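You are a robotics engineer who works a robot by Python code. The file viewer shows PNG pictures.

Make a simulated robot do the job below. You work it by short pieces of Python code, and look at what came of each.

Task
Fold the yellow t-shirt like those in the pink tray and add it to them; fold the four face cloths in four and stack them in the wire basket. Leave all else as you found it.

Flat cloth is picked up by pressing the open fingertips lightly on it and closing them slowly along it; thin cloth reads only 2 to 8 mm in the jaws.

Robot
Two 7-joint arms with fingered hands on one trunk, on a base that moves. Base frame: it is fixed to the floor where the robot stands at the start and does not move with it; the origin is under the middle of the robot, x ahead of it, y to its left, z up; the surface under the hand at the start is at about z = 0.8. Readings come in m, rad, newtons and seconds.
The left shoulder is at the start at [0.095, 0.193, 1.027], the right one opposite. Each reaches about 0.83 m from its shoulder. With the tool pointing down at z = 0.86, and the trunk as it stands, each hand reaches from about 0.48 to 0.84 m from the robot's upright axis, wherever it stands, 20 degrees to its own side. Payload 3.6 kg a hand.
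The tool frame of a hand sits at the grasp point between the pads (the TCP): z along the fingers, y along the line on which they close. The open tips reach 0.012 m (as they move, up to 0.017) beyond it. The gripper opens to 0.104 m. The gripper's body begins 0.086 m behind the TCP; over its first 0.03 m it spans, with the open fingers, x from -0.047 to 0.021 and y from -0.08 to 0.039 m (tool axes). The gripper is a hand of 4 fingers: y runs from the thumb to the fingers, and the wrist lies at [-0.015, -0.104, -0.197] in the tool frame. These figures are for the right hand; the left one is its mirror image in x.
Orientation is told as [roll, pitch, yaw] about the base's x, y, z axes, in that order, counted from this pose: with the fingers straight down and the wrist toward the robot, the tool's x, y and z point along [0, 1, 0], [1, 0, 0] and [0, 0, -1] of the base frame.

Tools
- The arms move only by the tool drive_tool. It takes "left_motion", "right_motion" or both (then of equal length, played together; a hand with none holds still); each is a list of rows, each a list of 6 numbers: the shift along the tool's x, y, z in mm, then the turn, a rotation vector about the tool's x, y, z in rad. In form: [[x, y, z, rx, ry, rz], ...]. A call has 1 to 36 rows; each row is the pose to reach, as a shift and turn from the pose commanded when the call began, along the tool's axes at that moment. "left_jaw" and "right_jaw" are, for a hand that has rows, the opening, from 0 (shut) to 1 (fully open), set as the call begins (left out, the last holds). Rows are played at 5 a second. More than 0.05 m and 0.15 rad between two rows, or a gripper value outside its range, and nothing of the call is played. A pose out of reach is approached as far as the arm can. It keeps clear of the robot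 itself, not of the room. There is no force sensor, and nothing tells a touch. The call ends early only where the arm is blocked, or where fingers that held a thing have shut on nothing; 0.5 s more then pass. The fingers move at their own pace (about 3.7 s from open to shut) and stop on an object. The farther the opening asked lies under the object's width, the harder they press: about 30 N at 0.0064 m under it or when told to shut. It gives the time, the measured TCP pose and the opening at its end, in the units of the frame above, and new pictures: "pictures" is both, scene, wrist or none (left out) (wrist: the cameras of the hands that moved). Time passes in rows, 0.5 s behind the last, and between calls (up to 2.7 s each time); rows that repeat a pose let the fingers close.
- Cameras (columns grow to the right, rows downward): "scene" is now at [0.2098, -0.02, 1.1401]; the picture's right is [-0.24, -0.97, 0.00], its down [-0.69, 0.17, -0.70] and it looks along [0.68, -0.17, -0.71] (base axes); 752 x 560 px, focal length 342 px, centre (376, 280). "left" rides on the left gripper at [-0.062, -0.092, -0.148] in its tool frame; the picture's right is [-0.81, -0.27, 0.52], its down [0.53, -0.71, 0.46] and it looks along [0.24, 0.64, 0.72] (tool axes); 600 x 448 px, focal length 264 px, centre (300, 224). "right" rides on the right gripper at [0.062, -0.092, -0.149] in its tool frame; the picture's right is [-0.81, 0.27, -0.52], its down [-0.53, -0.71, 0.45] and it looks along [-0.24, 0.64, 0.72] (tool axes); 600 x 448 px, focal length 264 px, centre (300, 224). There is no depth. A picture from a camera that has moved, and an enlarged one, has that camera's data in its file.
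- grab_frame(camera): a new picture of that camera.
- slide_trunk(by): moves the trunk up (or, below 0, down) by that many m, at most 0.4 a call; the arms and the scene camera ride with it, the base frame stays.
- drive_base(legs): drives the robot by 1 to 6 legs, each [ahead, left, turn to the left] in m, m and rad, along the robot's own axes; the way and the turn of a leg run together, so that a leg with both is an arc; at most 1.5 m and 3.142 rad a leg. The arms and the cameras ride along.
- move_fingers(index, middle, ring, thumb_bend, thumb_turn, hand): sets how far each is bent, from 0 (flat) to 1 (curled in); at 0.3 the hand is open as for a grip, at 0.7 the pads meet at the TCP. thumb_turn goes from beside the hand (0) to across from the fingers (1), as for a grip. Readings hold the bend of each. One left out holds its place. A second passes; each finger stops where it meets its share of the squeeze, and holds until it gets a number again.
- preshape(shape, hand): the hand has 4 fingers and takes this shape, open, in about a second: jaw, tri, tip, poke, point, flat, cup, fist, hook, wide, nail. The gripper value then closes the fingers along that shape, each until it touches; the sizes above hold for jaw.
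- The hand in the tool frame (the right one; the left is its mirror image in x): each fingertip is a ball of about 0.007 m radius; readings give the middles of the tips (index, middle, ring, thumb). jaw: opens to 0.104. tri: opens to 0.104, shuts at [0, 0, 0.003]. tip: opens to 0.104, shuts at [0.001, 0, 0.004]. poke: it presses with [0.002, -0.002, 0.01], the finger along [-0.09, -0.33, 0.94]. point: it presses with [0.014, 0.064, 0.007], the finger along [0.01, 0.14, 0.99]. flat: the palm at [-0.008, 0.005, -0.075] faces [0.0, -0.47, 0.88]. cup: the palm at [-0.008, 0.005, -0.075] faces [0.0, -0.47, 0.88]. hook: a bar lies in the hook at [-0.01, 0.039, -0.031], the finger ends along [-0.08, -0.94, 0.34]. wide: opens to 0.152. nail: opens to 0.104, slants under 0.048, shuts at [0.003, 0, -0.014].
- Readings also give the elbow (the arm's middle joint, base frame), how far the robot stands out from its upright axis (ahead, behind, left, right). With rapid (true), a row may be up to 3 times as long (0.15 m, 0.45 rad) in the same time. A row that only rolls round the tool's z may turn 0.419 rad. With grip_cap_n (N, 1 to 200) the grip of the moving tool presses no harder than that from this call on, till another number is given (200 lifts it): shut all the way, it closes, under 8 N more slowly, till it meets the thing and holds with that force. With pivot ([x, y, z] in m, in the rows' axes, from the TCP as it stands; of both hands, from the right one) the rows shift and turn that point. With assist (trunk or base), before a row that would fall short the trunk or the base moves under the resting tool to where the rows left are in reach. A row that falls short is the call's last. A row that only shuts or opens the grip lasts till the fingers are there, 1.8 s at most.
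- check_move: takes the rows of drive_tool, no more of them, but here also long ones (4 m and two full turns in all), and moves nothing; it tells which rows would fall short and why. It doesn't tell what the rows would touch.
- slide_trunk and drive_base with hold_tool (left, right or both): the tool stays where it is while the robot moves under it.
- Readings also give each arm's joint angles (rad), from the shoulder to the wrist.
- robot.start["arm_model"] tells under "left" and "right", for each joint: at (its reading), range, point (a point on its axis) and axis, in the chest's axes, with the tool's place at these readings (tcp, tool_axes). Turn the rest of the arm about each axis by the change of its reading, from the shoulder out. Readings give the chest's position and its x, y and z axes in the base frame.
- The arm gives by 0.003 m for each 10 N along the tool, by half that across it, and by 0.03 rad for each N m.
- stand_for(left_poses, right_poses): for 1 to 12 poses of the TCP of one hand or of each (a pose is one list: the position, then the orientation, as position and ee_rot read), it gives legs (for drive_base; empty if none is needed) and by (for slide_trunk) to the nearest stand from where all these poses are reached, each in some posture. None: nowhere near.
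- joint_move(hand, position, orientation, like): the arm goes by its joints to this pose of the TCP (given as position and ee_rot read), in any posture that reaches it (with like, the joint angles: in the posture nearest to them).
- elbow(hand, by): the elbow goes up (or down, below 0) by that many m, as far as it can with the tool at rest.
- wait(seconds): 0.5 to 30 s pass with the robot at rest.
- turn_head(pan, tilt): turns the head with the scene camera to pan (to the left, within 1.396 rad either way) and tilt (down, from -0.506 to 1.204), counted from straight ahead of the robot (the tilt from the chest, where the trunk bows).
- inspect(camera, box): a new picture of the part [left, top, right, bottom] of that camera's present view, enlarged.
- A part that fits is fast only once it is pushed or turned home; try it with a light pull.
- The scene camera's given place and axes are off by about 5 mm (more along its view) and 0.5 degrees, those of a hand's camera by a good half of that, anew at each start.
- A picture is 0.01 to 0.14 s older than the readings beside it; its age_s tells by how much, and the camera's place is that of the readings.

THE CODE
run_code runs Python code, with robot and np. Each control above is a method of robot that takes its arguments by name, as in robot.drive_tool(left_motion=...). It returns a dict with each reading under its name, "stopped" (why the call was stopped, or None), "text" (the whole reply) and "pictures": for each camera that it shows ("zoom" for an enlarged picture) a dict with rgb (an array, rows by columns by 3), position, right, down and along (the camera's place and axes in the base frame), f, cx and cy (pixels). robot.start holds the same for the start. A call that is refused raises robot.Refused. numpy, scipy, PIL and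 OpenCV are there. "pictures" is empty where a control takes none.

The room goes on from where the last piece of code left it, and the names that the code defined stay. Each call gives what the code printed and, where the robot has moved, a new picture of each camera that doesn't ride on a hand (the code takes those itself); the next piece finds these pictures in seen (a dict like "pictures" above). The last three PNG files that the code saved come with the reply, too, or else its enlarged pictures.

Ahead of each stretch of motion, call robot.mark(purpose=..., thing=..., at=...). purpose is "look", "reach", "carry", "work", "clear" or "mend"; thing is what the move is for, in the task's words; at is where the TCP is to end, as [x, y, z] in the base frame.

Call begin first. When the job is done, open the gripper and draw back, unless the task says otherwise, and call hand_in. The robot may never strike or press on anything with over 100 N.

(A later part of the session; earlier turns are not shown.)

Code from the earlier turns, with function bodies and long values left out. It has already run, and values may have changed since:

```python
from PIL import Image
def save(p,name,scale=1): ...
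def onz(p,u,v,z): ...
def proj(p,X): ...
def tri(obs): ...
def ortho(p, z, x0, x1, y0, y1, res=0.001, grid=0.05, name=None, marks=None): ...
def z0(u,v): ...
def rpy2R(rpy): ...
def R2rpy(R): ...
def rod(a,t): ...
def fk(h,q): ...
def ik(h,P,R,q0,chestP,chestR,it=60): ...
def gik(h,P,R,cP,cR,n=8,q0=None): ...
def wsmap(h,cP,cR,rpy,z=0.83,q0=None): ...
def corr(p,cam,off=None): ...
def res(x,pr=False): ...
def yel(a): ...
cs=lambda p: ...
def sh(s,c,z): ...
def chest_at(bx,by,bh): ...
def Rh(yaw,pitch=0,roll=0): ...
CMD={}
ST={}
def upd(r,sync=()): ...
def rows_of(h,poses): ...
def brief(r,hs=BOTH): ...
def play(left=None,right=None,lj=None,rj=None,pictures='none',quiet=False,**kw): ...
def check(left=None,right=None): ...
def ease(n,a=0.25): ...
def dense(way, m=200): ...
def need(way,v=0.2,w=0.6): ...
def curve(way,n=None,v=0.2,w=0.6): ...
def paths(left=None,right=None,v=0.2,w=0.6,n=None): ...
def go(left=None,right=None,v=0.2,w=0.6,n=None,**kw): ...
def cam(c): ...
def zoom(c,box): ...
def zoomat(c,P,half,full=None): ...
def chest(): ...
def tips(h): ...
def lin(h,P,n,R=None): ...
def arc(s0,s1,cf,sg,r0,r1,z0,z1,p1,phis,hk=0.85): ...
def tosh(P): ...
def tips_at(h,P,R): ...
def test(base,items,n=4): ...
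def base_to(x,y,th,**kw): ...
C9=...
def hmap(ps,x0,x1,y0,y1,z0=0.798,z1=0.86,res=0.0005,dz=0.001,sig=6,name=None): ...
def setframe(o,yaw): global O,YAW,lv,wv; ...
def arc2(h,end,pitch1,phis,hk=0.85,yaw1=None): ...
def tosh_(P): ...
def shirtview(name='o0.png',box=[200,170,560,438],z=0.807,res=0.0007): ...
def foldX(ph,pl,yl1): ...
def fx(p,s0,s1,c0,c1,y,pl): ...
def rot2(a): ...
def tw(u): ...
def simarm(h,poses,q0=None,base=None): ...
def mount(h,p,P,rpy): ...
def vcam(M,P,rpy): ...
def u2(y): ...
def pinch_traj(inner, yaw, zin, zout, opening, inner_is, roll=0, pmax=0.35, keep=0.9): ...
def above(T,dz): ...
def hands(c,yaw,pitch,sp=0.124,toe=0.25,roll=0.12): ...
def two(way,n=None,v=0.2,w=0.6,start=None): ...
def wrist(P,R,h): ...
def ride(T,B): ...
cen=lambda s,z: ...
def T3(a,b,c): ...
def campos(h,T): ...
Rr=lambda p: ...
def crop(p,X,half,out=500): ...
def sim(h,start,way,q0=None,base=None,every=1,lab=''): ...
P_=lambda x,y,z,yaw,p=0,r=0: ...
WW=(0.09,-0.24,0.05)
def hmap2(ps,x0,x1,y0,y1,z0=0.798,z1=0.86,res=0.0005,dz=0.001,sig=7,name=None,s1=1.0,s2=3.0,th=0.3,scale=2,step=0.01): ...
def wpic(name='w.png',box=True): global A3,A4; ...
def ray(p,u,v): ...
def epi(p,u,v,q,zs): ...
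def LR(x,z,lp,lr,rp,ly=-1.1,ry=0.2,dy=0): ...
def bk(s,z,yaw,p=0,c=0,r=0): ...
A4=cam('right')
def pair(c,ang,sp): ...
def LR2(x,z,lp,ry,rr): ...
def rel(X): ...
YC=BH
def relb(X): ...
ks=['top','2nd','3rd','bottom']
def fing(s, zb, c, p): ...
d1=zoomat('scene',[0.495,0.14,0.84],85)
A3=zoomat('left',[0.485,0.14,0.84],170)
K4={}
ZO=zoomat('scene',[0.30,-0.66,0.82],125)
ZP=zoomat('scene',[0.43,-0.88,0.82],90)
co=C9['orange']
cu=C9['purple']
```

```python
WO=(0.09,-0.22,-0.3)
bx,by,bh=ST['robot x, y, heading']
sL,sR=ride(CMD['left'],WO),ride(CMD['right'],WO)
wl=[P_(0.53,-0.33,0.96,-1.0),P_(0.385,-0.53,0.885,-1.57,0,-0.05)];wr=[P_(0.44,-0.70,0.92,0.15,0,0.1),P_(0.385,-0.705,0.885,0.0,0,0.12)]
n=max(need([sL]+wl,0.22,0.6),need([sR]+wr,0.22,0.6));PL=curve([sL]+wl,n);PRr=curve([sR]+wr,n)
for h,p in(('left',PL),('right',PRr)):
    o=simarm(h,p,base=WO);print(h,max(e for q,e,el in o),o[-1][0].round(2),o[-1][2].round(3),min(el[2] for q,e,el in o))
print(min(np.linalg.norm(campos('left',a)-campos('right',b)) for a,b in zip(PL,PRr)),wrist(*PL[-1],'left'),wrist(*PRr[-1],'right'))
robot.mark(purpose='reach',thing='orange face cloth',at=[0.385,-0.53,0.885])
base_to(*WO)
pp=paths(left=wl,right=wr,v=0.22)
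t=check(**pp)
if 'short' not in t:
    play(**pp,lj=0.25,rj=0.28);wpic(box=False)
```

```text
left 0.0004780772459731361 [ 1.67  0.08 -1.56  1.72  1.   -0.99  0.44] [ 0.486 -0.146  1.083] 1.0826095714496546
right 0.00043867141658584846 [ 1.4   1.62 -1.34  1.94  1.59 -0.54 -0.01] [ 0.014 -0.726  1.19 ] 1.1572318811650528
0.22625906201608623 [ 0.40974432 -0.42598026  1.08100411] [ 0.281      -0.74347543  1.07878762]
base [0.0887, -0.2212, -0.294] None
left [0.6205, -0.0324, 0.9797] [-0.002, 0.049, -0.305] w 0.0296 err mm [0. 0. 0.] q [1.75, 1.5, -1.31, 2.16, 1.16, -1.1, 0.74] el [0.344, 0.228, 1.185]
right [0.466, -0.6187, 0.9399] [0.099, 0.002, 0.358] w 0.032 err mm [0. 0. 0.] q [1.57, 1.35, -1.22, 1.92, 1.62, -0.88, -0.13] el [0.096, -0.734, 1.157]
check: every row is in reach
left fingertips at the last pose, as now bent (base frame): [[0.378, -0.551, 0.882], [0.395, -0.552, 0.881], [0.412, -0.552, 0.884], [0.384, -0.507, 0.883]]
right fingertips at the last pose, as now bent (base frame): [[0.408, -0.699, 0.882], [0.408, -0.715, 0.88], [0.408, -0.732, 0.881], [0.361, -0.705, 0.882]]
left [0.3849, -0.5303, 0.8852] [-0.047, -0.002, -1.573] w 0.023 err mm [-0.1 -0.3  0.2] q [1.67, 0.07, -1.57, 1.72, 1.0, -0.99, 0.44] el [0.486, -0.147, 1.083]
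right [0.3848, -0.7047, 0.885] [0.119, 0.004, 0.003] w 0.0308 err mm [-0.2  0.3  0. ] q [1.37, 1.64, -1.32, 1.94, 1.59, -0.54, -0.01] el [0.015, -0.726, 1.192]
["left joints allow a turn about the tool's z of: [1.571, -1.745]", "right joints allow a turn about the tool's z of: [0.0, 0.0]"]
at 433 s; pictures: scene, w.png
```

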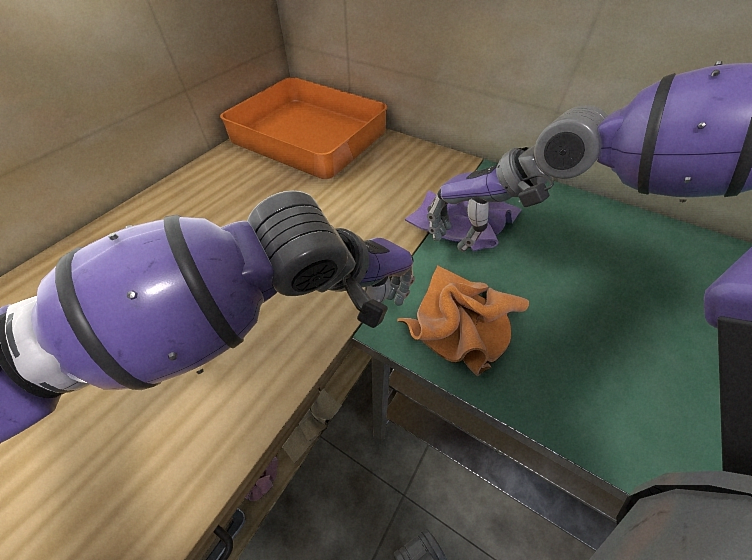

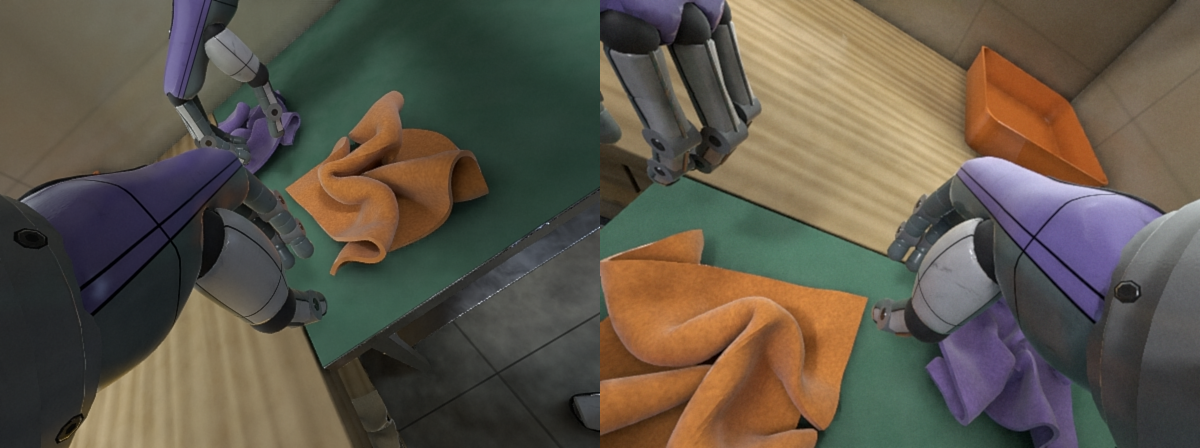

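```python
P2=np.array([0.365,-0.56,0.82]);P1=np.array([0.385,-0.70,0.802])
a=zoomat('left',P2,55);b=zoomat('right',P2,90);c=zoomat('scene',P2,35);d=zoomat('left',P1,45);e_=zoomat('right',P1,80);f_=zoomat('scene',P1,35)
Image.fromarray(np.vstack([np.hstack([a['rgb'],b['rgb']]),np.hstack([d['rgb'],e_['rgb']])])).save('c.png')
Image.fromarray(np.hstack([c['rgb'],f_['rgb']])).save('a.png')
```

```text
at 433 s; pictures: c.png, a.png
```

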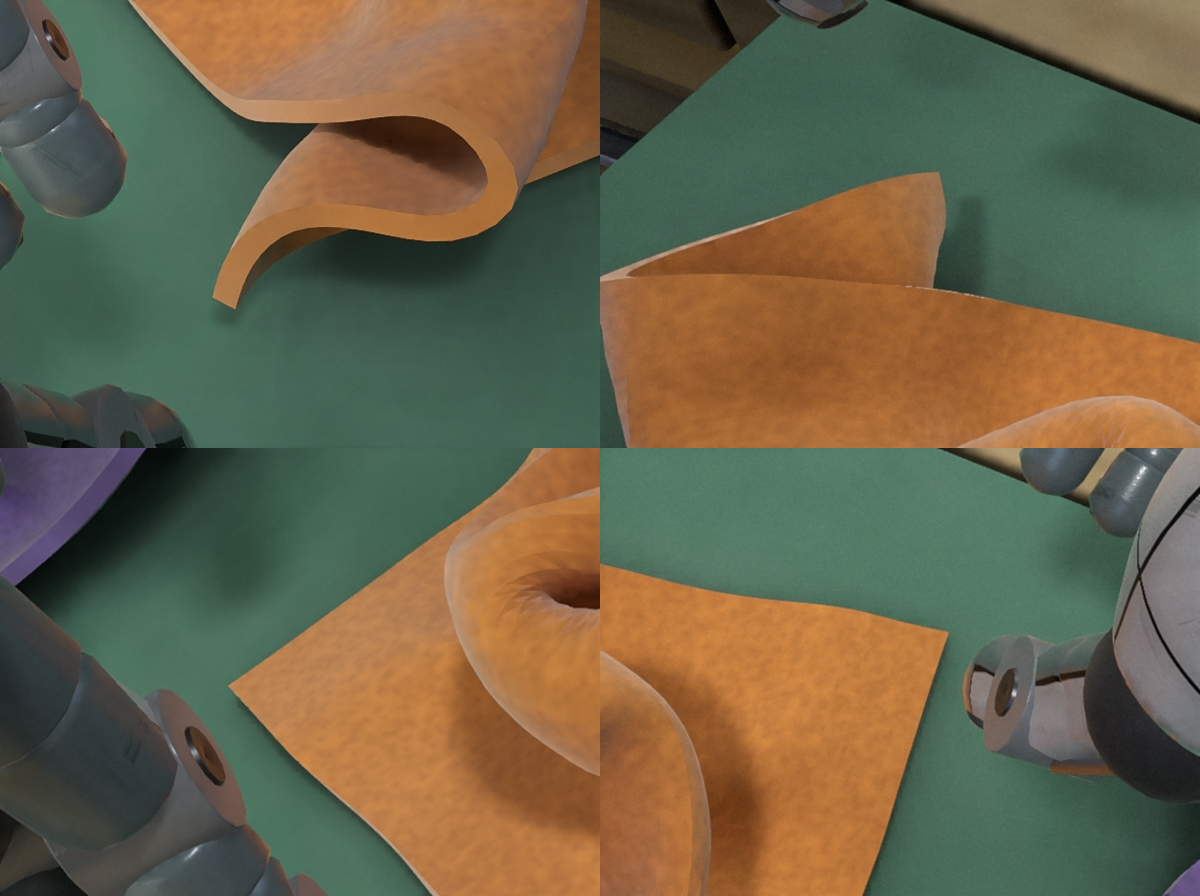

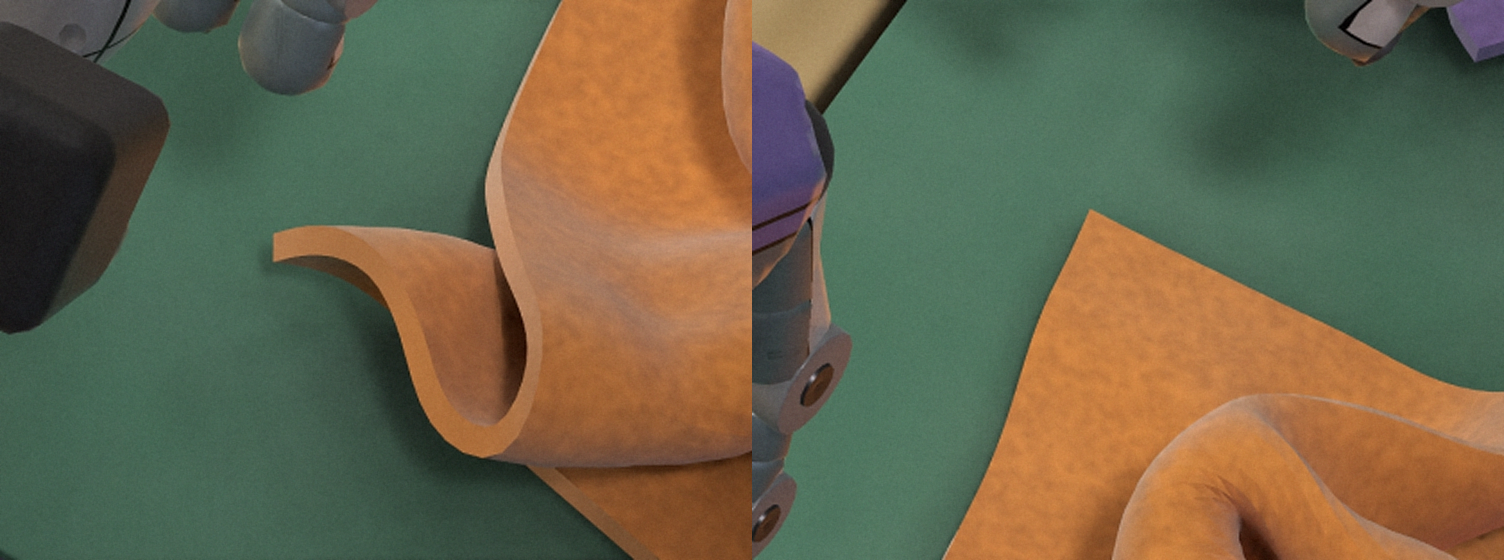

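```python
print('P2',tri([(a,213,297),(b,339,172),(c,274,233)]))
print('P1',tri([(d,229,238),(e_,348,184),(f_,339,210)]))
def polyx(p,pts,q,qpts):
    # intersect rays of p's points with the polyline seen in q
    out=[];Q=np.array(qpts,float)
    for u,v in pts:
        best=None
        for z in np.arange(0.795,0.88,0.0004):
            X=onz(p,u,v,z);w=proj(q,X)
            dd=min(np.linalg.norm(w-(A+np.clip((w-A)@(B-A)/((B-A)@(B-A)),0,1)*(B-A))) for A,B in zip(Q[:-1],Q[1:]))
            if best is None or dd<best[0]:best=(dd,X)
        out.append((best[1].round(4),round(best[0],1)))
    return out
print('flap top',polyx(a,[(245,228),(290,207),(350,205),(420,214),(470,207)],b,[(339,172),(300,174),(250,187),(190,212),(100,245),(30,272)]))
print('other wall',polyx(a,[(240,100),(300,99),(380,92),(450,93)],b,[(0,280),(30,276),(130,274),(300,286),(380,296),(600,345)]))
print('P1 edges',[onz(e_,u,v,0.8025).round(3) for u,v in[(348,184),(240,158),(130,146),(0,118),(310,300),(265,445)]])
print('hump',polyx(d,[(446,120),(480,220),(540,295)],e_,[(0,203),(60,245),(100,320),(112,400)]))
```

```text
P2 (array([ 0.38483973, -0.55952954,  0.81483373]), [0.0005, 0.0005, 0.0008])
P1 (array([ 0.3989629 , -0.70641849,  0.80445661]), [0.0002, 0.0004, 0.0003])
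flap top [(array([ 0.372 , -0.5591,  0.8294]), np.float64(0.2)), (array([ 0.3633, -0.5563,  0.833 ]), np.float64(0.0)), (array([ 0.3549, -0.5519,  0.8322]), np.float64(0.1)), (array([ 0.3463, -0.5461,  0.8298]), np.float64(0.9)), (array([ 0.3393, -0.5427,  0.8306]), np.float64(0.9))]
other wall [(array([ 0.3664, -0.5943,  0.8106]), np.float64(0.2)), (array([ 0.3547, -0.5772,  0.8266]), np.float64(0.2)), (array([ 0.342 , -0.5622,  0.8398]), np.float64(0.6)), (array([ 0.3331, -0.5521,  0.8462]), np.float64(0.2))]
P1 edges [array([ 0.399, -0.707,  0.802]), array([ 0.393, -0.679,  0.802]), array([ 0.384, -0.655,  0.802]), array([ 0.377, -0.627,  0.802]), array([ 0.37 , -0.709,  0.802]), array([ 0.339, -0.711,  0.802])]
hump [(array([ 0.3466, -0.6548,  0.8442]), np.float64(0.1)), (array([ 0.3516, -0.6562,  0.8198]), np.float64(0.3)), (array([ 0.3506, -0.6566,  0.795 ]), np.float64(27.1))]
at 433 s; pictures: none, as the robot has not moved
```

```python
TLo=P_(0.367,-0.5555,0.8177,-1.6,0,0.0)
TR=pinch_traj([0.352,-0.6945],0.12,0.8085,0.8083,0.26,'thumb',roll=0.02,keep=0.0)
pp=paths(left=[above(TLo,0.035),TLo],right=[above(TR[0],0.04),TR[0]],v=0.1)
t=check(**pp)
if 'short' not in t:
    robot.mark(purpose='reach',thing='corners of the orange face cloth',at=TLo[0].round(3).tolist())
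    play(**pp,lj=0.2,rj=0.26)
    a=zoomat('left',CMD['left'][0],60);b=zoomat('right',CMD['right'][0],70);c=zoomat('right',CMD['left'][0],60);d=zoomat('left',CMD['right'][0],45)
    Image.fromarray(np.vstack([np.hstack([a['rgb'],b['rgb']]),np.hstack([c['rgb'],d['rgb']])])).save('c.png')
    print(tips('left').round(4),tips('right').round(4))
```

```text
check: every row is in reach
left fingertips at the last pose, as now bent (base frame): [[0.36, -0.575, 0.814], [0.377, -0.576, 0.814], [0.393, -0.577, 0.818], [0.367, -0.536, 0.815]]
right fingertips at the last pose, as now bent (base frame): [[0.394, -0.683, 0.808], [0.396, -0.7, 0.808], [0.398, -0.716, 0.81], [0.35, -0.695, 0.809]]
left [0.3664, -0.5553, 0.8181] [0.0, -0.003, -1.604] w 0.0187 err mm [-0.6  0.2  0.4] q [1.52, -0.04, -1.61, 1.55, 0.84, -0.93, 0.38] el [0.454, -0.171, 1.038]
right [0.373, -0.6916, 0.8144] [0.019, -0.002, 0.12] w 0.0269 err mm [0.6 0.5 2.3] q [1.26, 1.56, -1.41, 1.92, 1.34, -0.36, 0.01] el [0.031, -0.729, 1.171]
["left joints allow a turn about the tool's z of: [1.222, -1.396]", "right joints allow a turn about the tool's z of: [0.0, 0.0]"]
[[ 0.3595 -0.5724  0.8141]
 [ 0.3769 -0.5743  0.8139]
 [ 0.3932 -0.5744  0.8183]
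 [ 0.3665 -0.5369  0.815 ]] [[ 0.3923 -0.6837  0.8107]
 [ 0.3942 -0.6988  0.8108]
 [ 0.3976 -0.7164  0.8133]
 [ 0.3517 -0.6938  0.8113]]
at 434 s; pictures: scene, c.png
```

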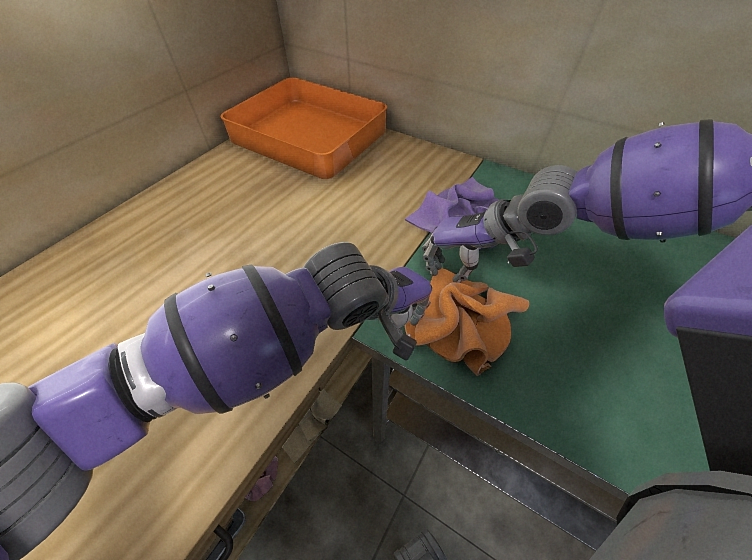

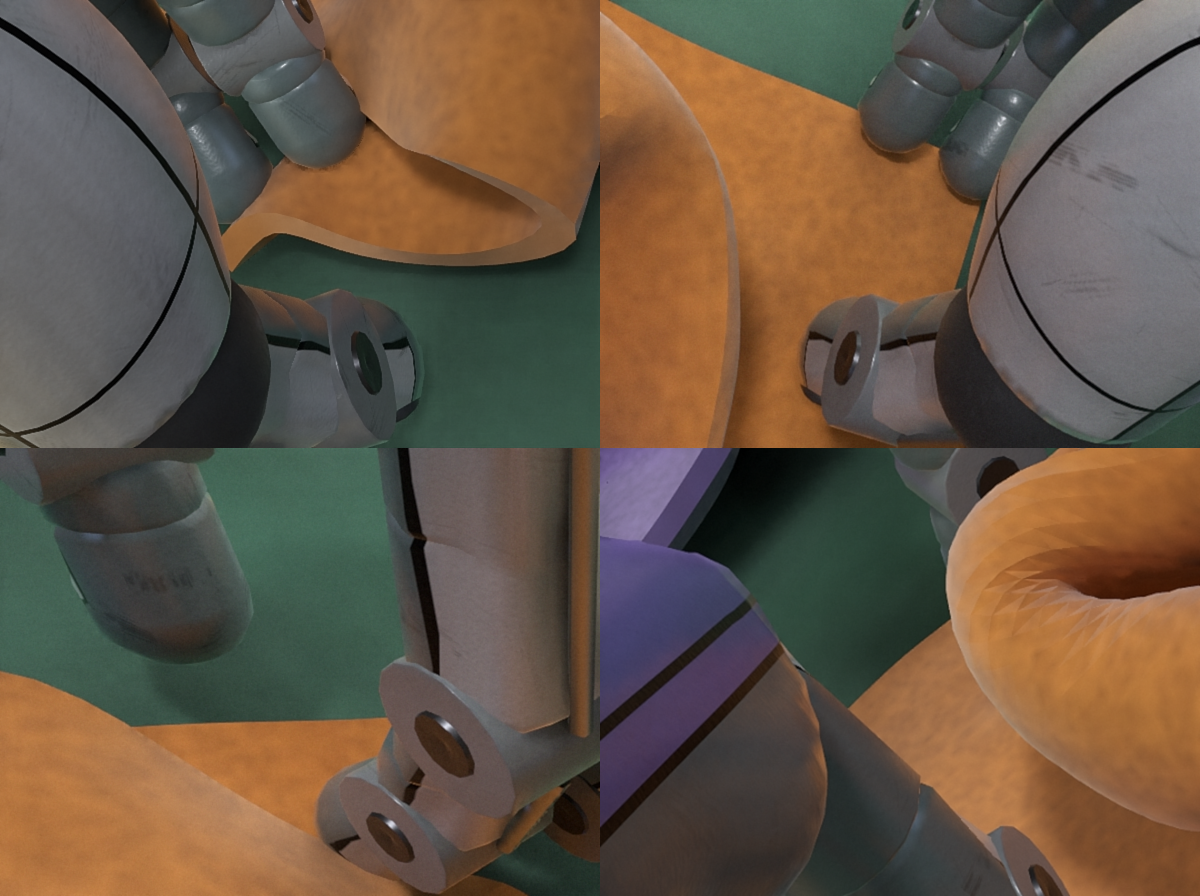

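```python
print(polyx(a,[(270,212),(330,232),(400,250)],c,[(130,278),(250,274),(385,270)]))
TL=pinch_traj([0.3665,-0.573],-1.6,0.8130,0.8088,0.2,'fingers',roll=0.0,keep=0.6)
robot.mark(purpose='reach',thing='corners of the orange face cloth',at=TL[-1][0].round(3).tolist())
play(left=TL+[TL[-1]]*3,right=[TR[0]]*(len(TL)+3),lj=0,rj=0,grip_cap_n=30)
print(ST['left_fingertips'],ST['right_fingertips'])
robot.mark(purpose='carry',thing='orange face cloth',at=[0.5,-0.42,1.08])
play(left=lin('left',CMD['left'][0]+[0.004,0.006,0.03],3),right=lin('right',CMD['right'][0]+[0.004,0,0.03],3))
a=zoomat('left',CMD['left'][0],70);b=zoomat('right',CMD['right'][0],70);c=zoomat('right',CMD['left'][0],70);d=zoomat('scene',CMD['right'][0],40)
Image.fromarray(np.vstack([np.hstack([a['rgb'],b['rgb']]),np.hstack([c['rgb'],d['rgb'][56:504,76:676]])])).save('c.png')
```

```text
[(array([ 0.3722, -0.5626,  0.8142]), np.float64(8.7)), (array([ 0.3659, -0.5563,  0.8114]), np.float64(1.1)), (array([ 0.3583, -0.5493,  0.8094]), np.float64(0.6))]
left [0.3662, -0.5602, 0.8155] [0.0, -0.265, -1.604] w 0.0 err mm [-0.7  0.5  1. ] q [1.38, 0.09, -1.58, 1.65, 0.6, -0.68, 0.41] el [0.446, -0.126, 1.001]
right [0.372, -0.6916, 0.8139] [0.021, 0.0, 0.12] w 0.0 err mm [-0.4  0.5  1.8] q [1.26, 1.56, -1.41, 1.92, 1.34, -0.36, 0.02] el [0.03, -0.729, 1.171]
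["left joints allow a turn about the tool's z of: [0.349, -1.571]", "right joints allow a turn about the tool's z of: [0.0, 0.0]"]
[[-0.0065, 0.0004, 0.0046], [0.0108, 0.0008, 0.0035], [0.029, 0.0002, 0.0002], [0.0021, 0.0026, 0.0014]] [[0.0058, 0.0014, 0.0033], [-0.0114, 0.0006, 0.0019], [-0.0267, 0.0004, 0.0027], [0.0, -0.0116, 0.0022]]
left [0.3708, -0.5549, 0.8451] [0.0, -0.264, -1.604] w 0.0 err mm [-0.1 -0.2  0.6] q [1.42, 0.12, -1.55, 1.73, 0.64, -0.74, 0.42] el [0.457, -0.121, 1.013]
right [0.3764, -0.6921, 0.8421] [0.019, 0.0, 0.12] w 0.0 err mm [0. 0. 0.] q [1.29, 1.6, -1.36, 1.96, 1.39, -0.43, -0.0] el [0.023, -0.728, 1.181]
["left joints allow a turn about the tool's z of: [0.349, -1.571]", "right joints allow a turn about the tool's z of: [0.0, 0.0]"]
at 438 s; pictures: scene, c.png
```

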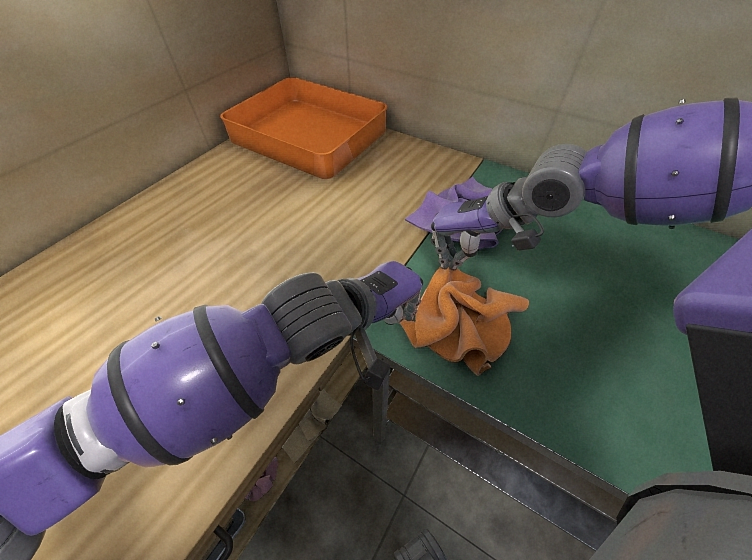

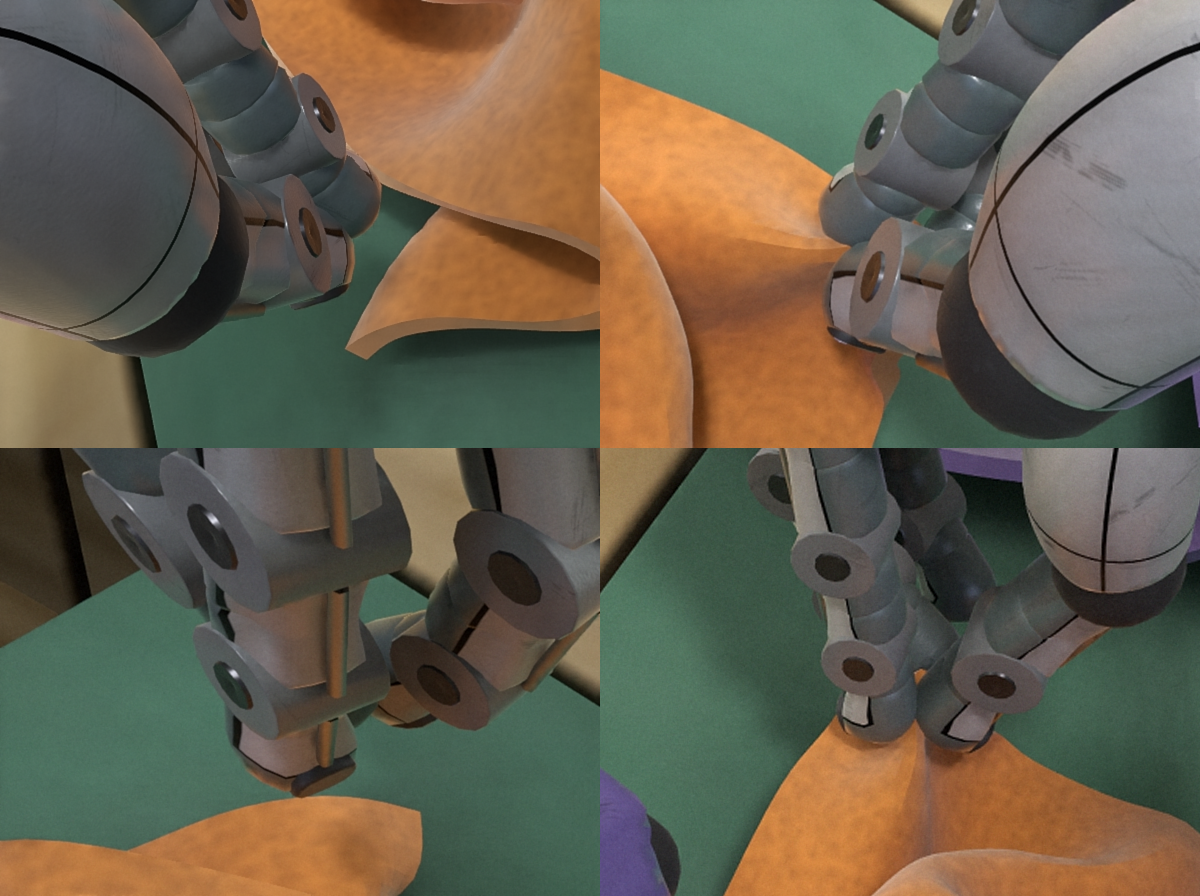

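```python
pp=paths(left=[P_(0.385,-0.52,0.89,-1.57,-0.1),P_(0.41,-0.47,0.91,-1.45,0)],right=[P_(0.46,-0.675,0.845,0.1,0.15,0.02),P_(0.56,-0.655,0.84,0.1,0.2,0.02)],v=0.1)
t=check(**pp)
if 'short' not in t:
    robot.mark(purpose='mend',thing='orange face cloth',at=[0.56,-0.655,0.84])
    play(**pp,lj=0.27)
    wpic(box=False);Z3=zoomat('scene',[0.42,-0.62,0.82],120);save(Z3,'z3.png',1.2)
```

```text
check: every row is in reach
left fingertips at the last pose, as now bent (base frame): [[0.403, -0.472, 0.907], [0.422, -0.473, 0.907], [0.438, -0.471, 0.911], [0.412, -0.465, 0.909]]
right fingertips at the last pose, as now bent (base frame): [[0.56, -0.649, 0.836], [0.56, -0.666, 0.837], [0.562, -0.682, 0.838], [0.549, -0.656, 0.84]]
left [0.4095, -0.47, 0.9103] [-0.004, -0.002, -1.452] w 0.03 err mm [-0.5  0.   0.3] q [1.64, 0.26, -1.47, 1.97, 0.9, -1.15, 0.56] el [0.497, -0.089, 1.076]
right [0.5603, -0.6547, 0.8403] [0.021, 0.197, 0.099] w 0.0 err mm [0.3 0.3 0.3] q [1.57, 0.92, -1.3, 1.4, 1.3, -0.97, 0.08] el [0.214, -0.699, 1.103]
["left joints allow a turn about the tool's z of: [2.618, -2.443]", "right joints allow a turn about the tool's z of: [2.269, -1.047]"]
at 441 s; pictures: scene, w.png, z3.png
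```

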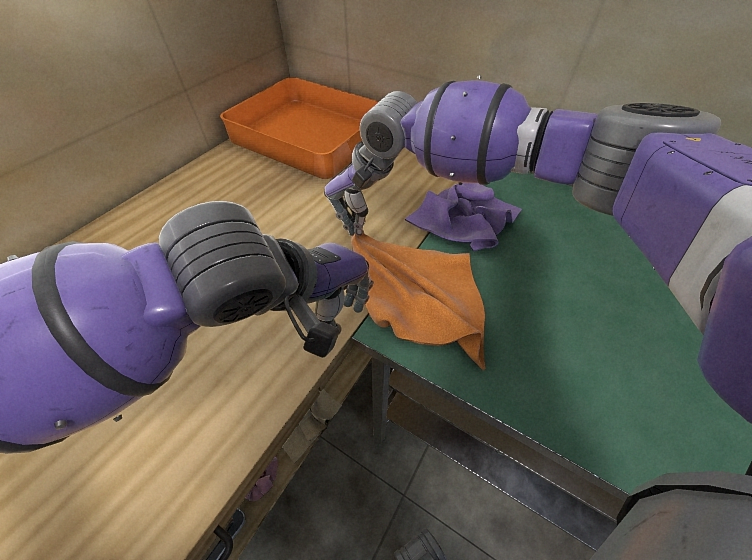

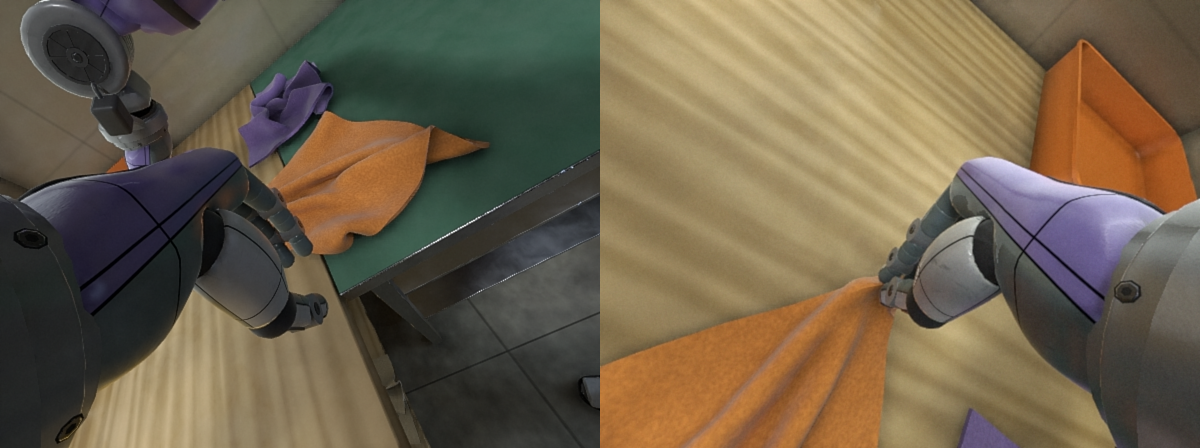

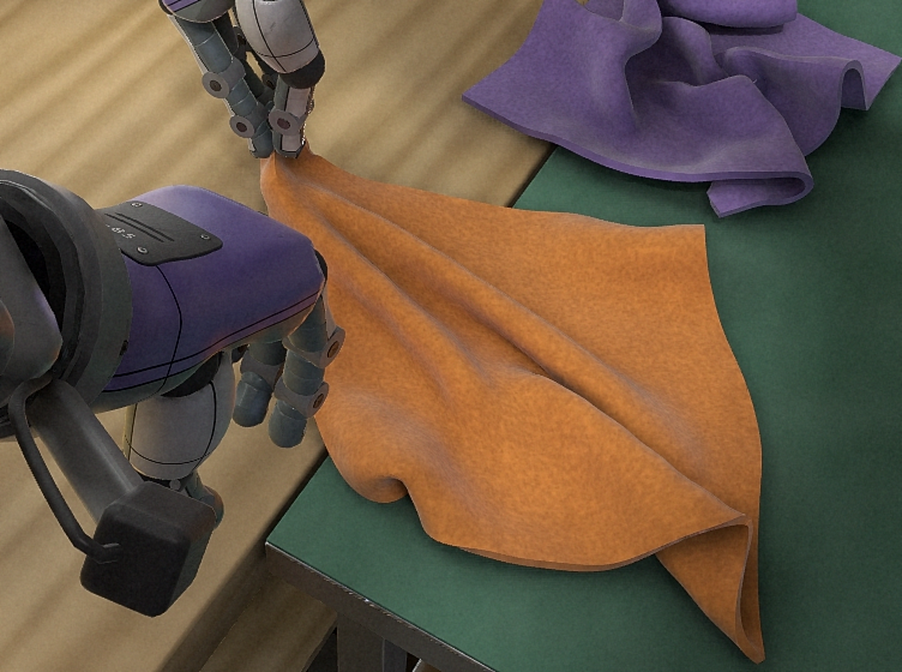

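```python
Pq=[0.40,-0.545,0.81]
a=zoomat('left',Pq,55);c=zoomat('scene',Pq,40)
Image.fromarray(np.hstack([a['rgb'],c['rgb'][56:504]])).save('c.png')
ortho(Z3,0.808,0.2,0.6,-0.78,-0.48,res=0.0006,name='o.png')
```

```text
at 441 s; pictures: c.png, o.png
```

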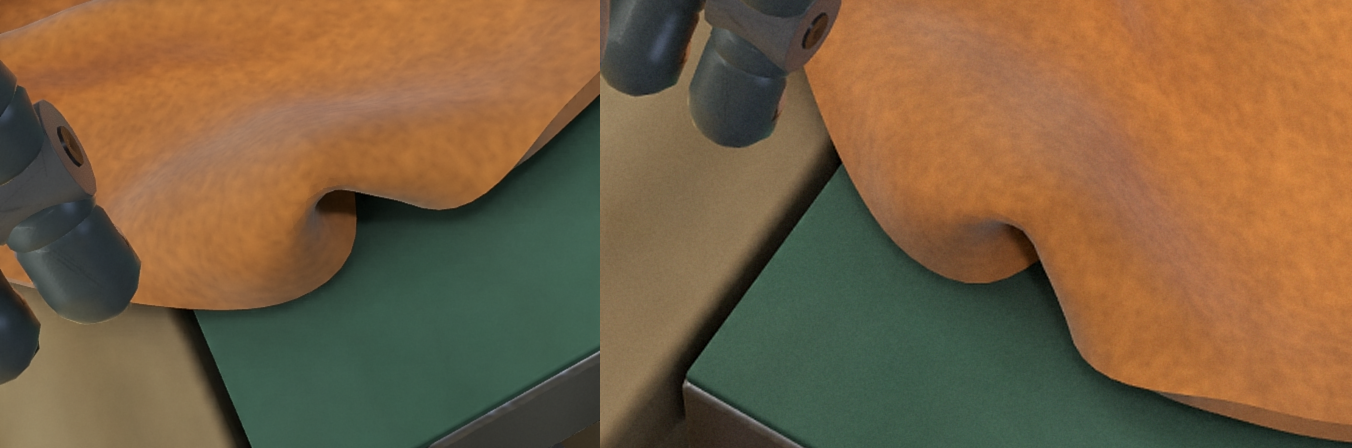

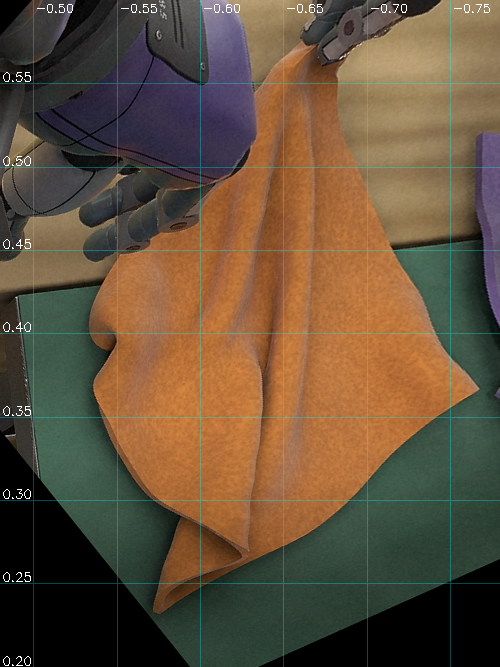

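```python
robot.mark(purpose='carry',thing='orange face cloth',at=[0.67,-0.18,0.83])
base_to(*WW)
pp=paths(left=[P_(0.50,-0.20,0.96,-1.0),P_(0.57,-0.02,0.985,-0.6)],right=[P_(0.655,-0.35,0.838,0.7,0.15,0.02),P_(0.655,-0.25,0.835,0.9,0.15,0.02),P_(0.675,-0.185,0.828,0.9,0.1,0.02)],v=0.14)
print(min(np.linalg.norm(a[0]-b[0]) for a,b in zip(pp['left'],pp['right'])))
t=check(**pp)
if 'short' not in t:
    play(**pp)
    upd(robot.turn_head(pan=-0.2,tilt=0.85))
    wpic(box=False)
```

```text
base [0.0918, -0.2394, 0.046] None
left [0.4763, -0.3674, 0.9102] [-0.003, -0.002, -1.11] w 0.03 err mm [0. 0. 0.] q [1.64, 0.26, -1.47, 1.97, 0.9, -1.15, 0.56] el [0.43, 0.021, 1.076]
right [0.68, -0.491, 0.8399] [0.019, 0.197, 0.442] w 0.0 err mm [0. 0. 0.] q [1.57, 0.92, -1.3, 1.4, 1.3, -0.97, 0.08] el [0.369, -0.649, 1.103]
0.2436283517760002
check: every row is in reach
left fingertips at the last pose, as now bent (base frame): [[0.584, -0.037, 0.982], [0.594, -0.023, 0.982], [0.603, -0.009, 0.986], [0.552, -0.008, 0.983]]
right fingertips at the last pose, as now bent (base frame): [[0.671, -0.18, 0.824], [0.683, -0.193, 0.825], [0.696, -0.202, 0.826], [0.669, -0.193, 0.827]]
left [0.57, -0.0196, 0.9851] [-0.002, 0.0, -0.6] w 0.03 err mm [-0.   0.4  0.1] q [1.71, 1.17, -1.21, 2.06, 1.34, -1.05, 0.24] el [0.274, 0.24, 1.153]
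right [0.6755, -0.1849, 0.828] [0.021, 0.106, 0.897] w 0.0 err mm [0.5 0.1 0. ] q [1.61, 0.3, -1.38, 1.22, 1.16, -0.95, 0.06] el [0.449, -0.478, 1.069]
["left joints allow a turn about the tool's z of: [3.142, -2.618]", "right joints allow a turn about the tool's z of: [1.92, -0.698]"]
at 448 s; pictures: scene, w.png
```

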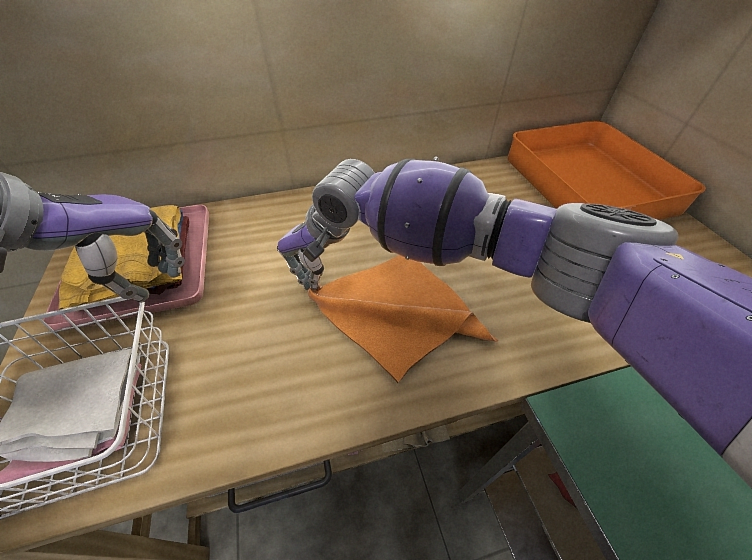

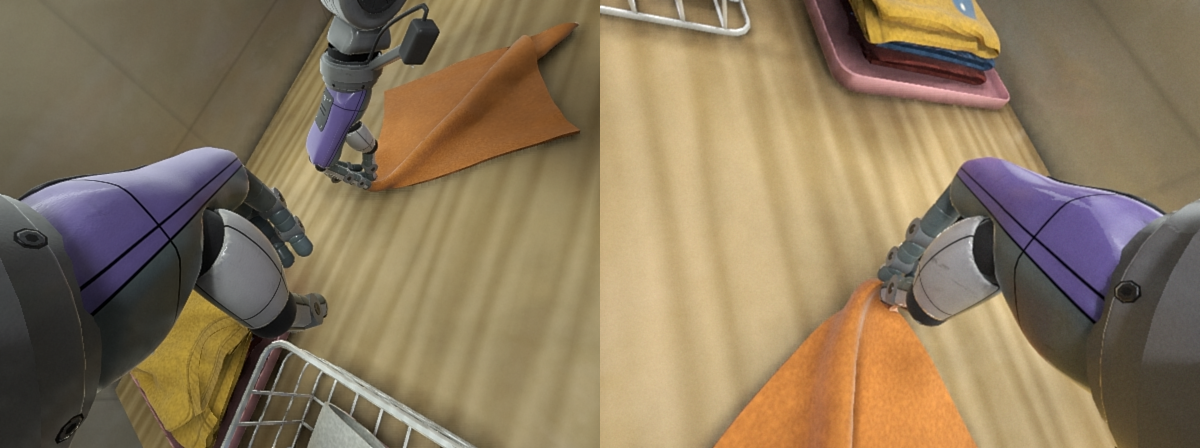

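```python
PRr=lin('right',CMD['right'][0]+[0,0,-0.004],1)*4
PRr+=curve([PRr[-1],P_(0.678,-0.19,0.86,0.85,0.05,0.02),P_(0.70,-0.40,0.90,0.35,0,0.08)],10)
PL=[CMD['left']]*6+curve([CMD['left'],P_(0.665,-0.13,0.91,0.1,0,-0.08)],8)
t=check(left=PL,right=PRr)
print(min(np.linalg.norm(campos('left',a)-campos('right',b)) for a,b in zip(PL,PRr)),min(np.linalg.norm(a[0]-b[0]) for a,b in zip(PL,PRr)))
if 'short' not in t:
    robot.mark(purpose='reach',thing='far corners of the orange face cloth',at=[0.70,-0.40,0.90])
    play(left=PL,right=PRr,rj=0.28,lj=0.28)
    wpic(box=False);Z3=zoomat('scene',[0.65,-0.31,0.81],125);save(Z3,'z3.png',1.2)
    ortho(Z3,0.806,0.46,0.79,-0.50,-0.13,res=0.0005,name='o.png')
```

```text
check: every row is in reach
left fingertips at the last pose, as now bent (base frame): [[0.686, -0.134, 0.907], [0.686, -0.117, 0.906], [0.683, -0.1, 0.908], [0.643, -0.132, 0.907]]
right fingertips at the last pose, as now bent (base frame): [[0.699, -0.393, 0.897], [0.704, -0.41, 0.895], [0.709, -0.425, 0.897], [0.692, -0.403, 0.898]]
0.19677243263563818 0.23179194093187444
left [0.6651, -0.1298, 0.9096] [-0.08, 0.002, 0.103] w 0.03 err mm [ 0.1  0.2 -0.4] q [1.62, 0.61, -1.31, 1.77, 0.68, -1.33, 1.22] el [0.39, 0.126, 1.091]
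right [0.6999, -0.4001, 0.9002] [0.08, -0.003, 0.347] w 0.0296 err mm [-0.1 -0.1  0.2] q [1.58, 0.87, -1.23, 1.61, 1.08, -0.95, 0.49] el [0.38, -0.638, 1.103]
["left joints allow a turn about the tool's z of: [2.269, -2.094]", "right joints allow a turn about the tool's z of: [2.443, -1.396]"]
at 452 s; pictures: scene, w.png, z3.png, o.png
```

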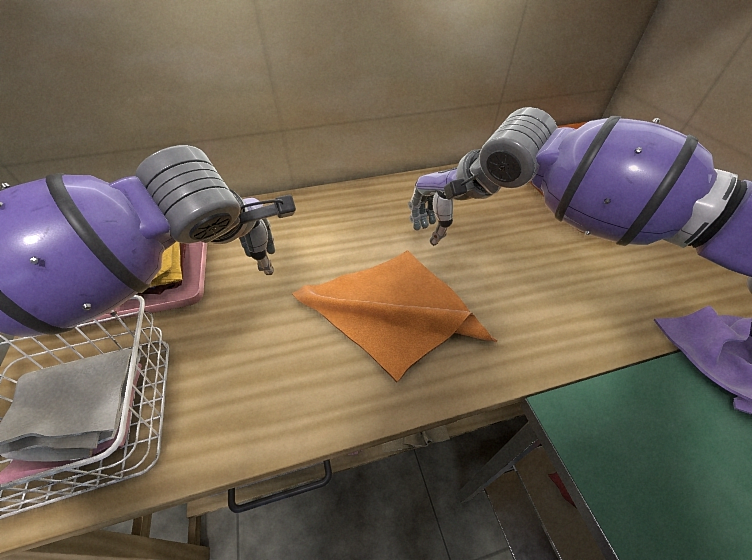

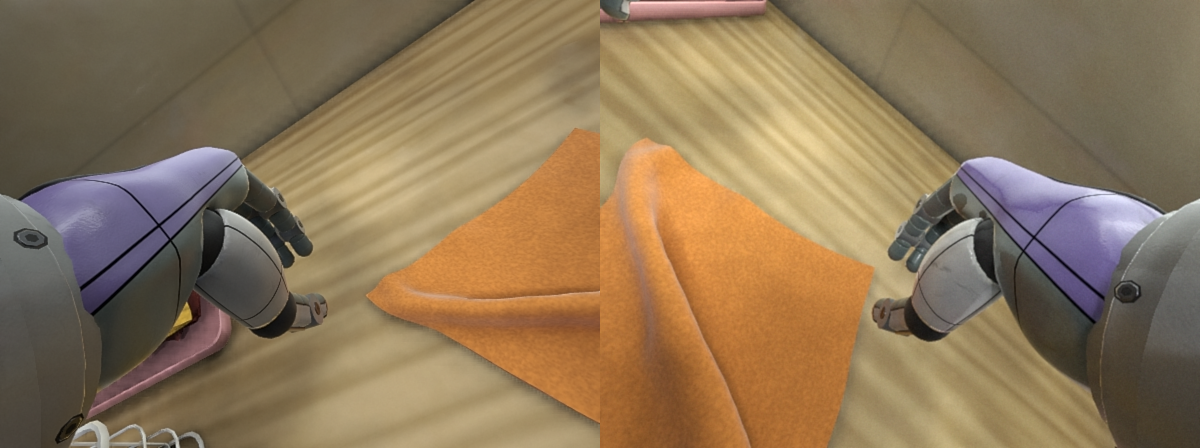

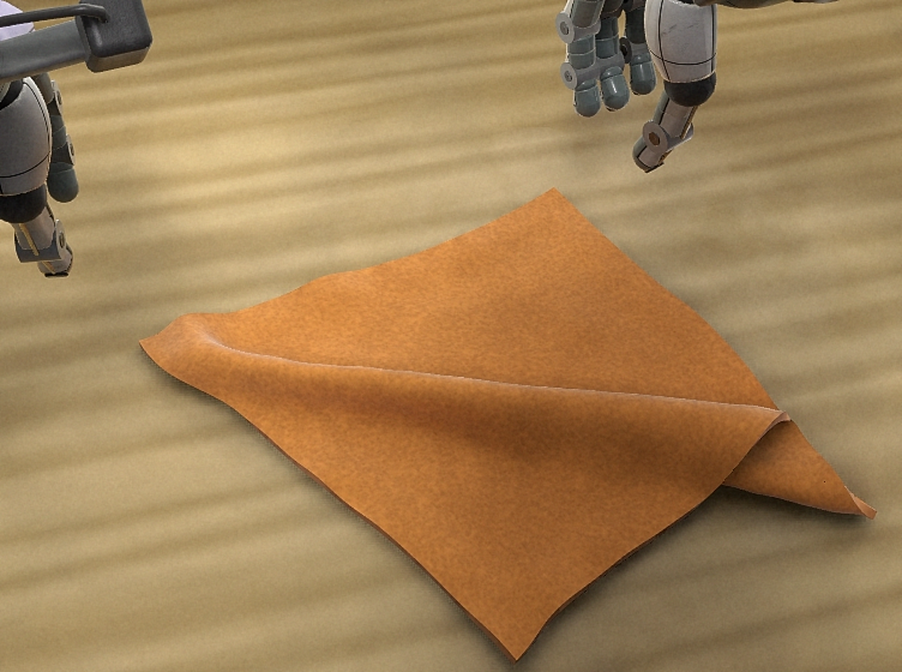

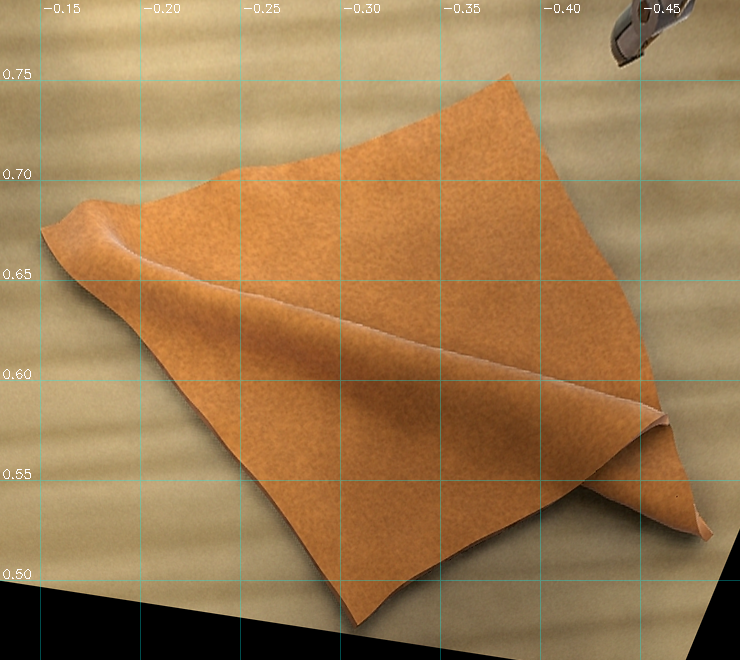

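```python
print(tri([(Z3,139/1.2,343/1.2),(A3,366,296),(A4,36,139)]),tri([(Z3,554/1.2,188/1.2),(A3,575,128),(A4,273,268)]))
TLo=P_(0.6745,-0.178,0.8125,-1.35,0,0.0)
TRo=P_(0.725,-0.3772,0.8125,0.4,0,0.02)
pp=paths(left=[P_(0.672,-0.17,0.865,-1.15,0,0),above(TLo,0.02),TLo],right=[above(TRo,0.04),TRo],v=0.12,w=0.65)
t=check(**pp)
if 'short' not in t:
    robot.mark(purpose='reach',thing='far corners of the orange face cloth',at=TLo[0].round(3).tolist())
    play(**pp,lj=0.26,rj=0.26)
    a0=zoomat('left',CMD['left'][0],70);b0=zoomat('right',CMD['right'][0],70)
    play(left=[TLo]*3,right=[TRo]*3,lj=0,rj=0,grip_cap_n=30)
    print(ST['left_fingertips'],ST['right_fingertips'])
    robot.mark(purpose='carry',thing='orange face cloth',at=[0.66,-0.16,1.085])
    play(left=lin('left',CMD['left'][0]+[0,0,0.03],3),right=lin('right',CMD['right'][0]+[-0.004,0,0.03],3))
    a=zoomat('left',CMD['left'][0],70);b=zoomat('right',CMD['right'][0],70)
    Image.fromarray(np.vstack([np.hstack([a0['rgb'],b0['rgb']]),np.hstack([a['rgb'],b['rgb']])])).save('c.png')
```

```text
(array([ 0.67027231, -0.15100621,  0.81015691]), [0.0005, 0.003, 0.0035]) (array([ 0.75063914, -0.38317398,  0.80756597]), [0.0005, 0.0009, 0.0011])
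check: every row is in reach
left fingertips at the last pose, as now bent (base frame): [[0.673, -0.2, 0.809], [0.69, -0.197, 0.809], [0.706, -0.193, 0.813], [0.669, -0.156, 0.81]]
right fingertips at the last pose, as now bent (base frame): [[0.743, -0.363, 0.809], [0.75, -0.379, 0.808], [0.756, -0.394, 0.812], [0.705, -0.386, 0.809]]
left [0.6743, -0.1779, 0.8144] [0.0, 0.0, -1.349] w 0.0285 err mm [-0.2  0.1  1.9] q [1.57, 0.38, -1.31, 1.03, 1.69, -1.0, -0.96] el [0.414, 0.059, 1.065]
right [0.7255, -0.3766, 0.8146] [0.023, 0.0, 0.4] w 0.0265 err mm [0.5 0.6 2.1] q [1.51, 0.69, -1.31, 1.35, 0.99, -0.79, 0.39] el [0.401, -0.593, 1.068]
["left joints allow a turn about the tool's z of: [0.349, -2.967]", "right joints allow a turn about the tool's z of: [1.92, -1.047]"]
left [0.6746, -0.1781, 0.8153] [0.002, 0.0, -1.349] w 0.0 err mm [ 0.1 -0.1  2.8] q [1.58, 0.38, -1.31, 1.03, 1.69, -1.0, -0.96] el [0.415, 0.059, 1.065]
right [0.7255, -0.3761, 0.8156] [0.024, 0.0, 0.4] w 0.0 err mm [0.5 1.1 3.1] q [1.51, 0.69, -1.31, 1.35, 0.99, -0.79, 0.39] el [0.402, -0.593, 1.068]
["left joints allow a turn about the tool's z of: [0.349, -2.967]", "right joints allow a turn about the tool's z of: [1.92, -1.047]"]
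[[-0.007, 0.0065, 0.0051], [0.008, 0.0037, 0.0045], [0.0277, -0.0006, -0.0001], [-0.0002, -0.0093, 0.0045]] [[0.0067, 0.0043, 0.0043], [-0.0072, 0.0055, 0.0048], [-0.0294, -0.0014, -0.0006], [0.0027, -0.0084, 0.0039]]
left [0.6748, -0.1777, 0.843] [0.0, 0.003, -1.347] w 0.0 err mm [0.3 0.3 0.5] q [1.61, 0.41, -1.3, 1.1, 1.68, -1.03, -0.9] el [0.416, 0.068, 1.077]
right [0.7215, -0.3769, 0.8431] [0.024, 0.002, 0.4] w 0.0 err mm [0.5 0.3 0.6] q [1.54, 0.72, -1.28, 1.43, 1.0, -0.86, 0.42] el [0.4, -0.602, 1.079]
["left joints allow a turn about the tool's z of: [0.524, -2.967]", "right joints allow a turn about the tool's z of: [2.094, -1.222]"]
at 459 s; pictures: scene, c.png
```

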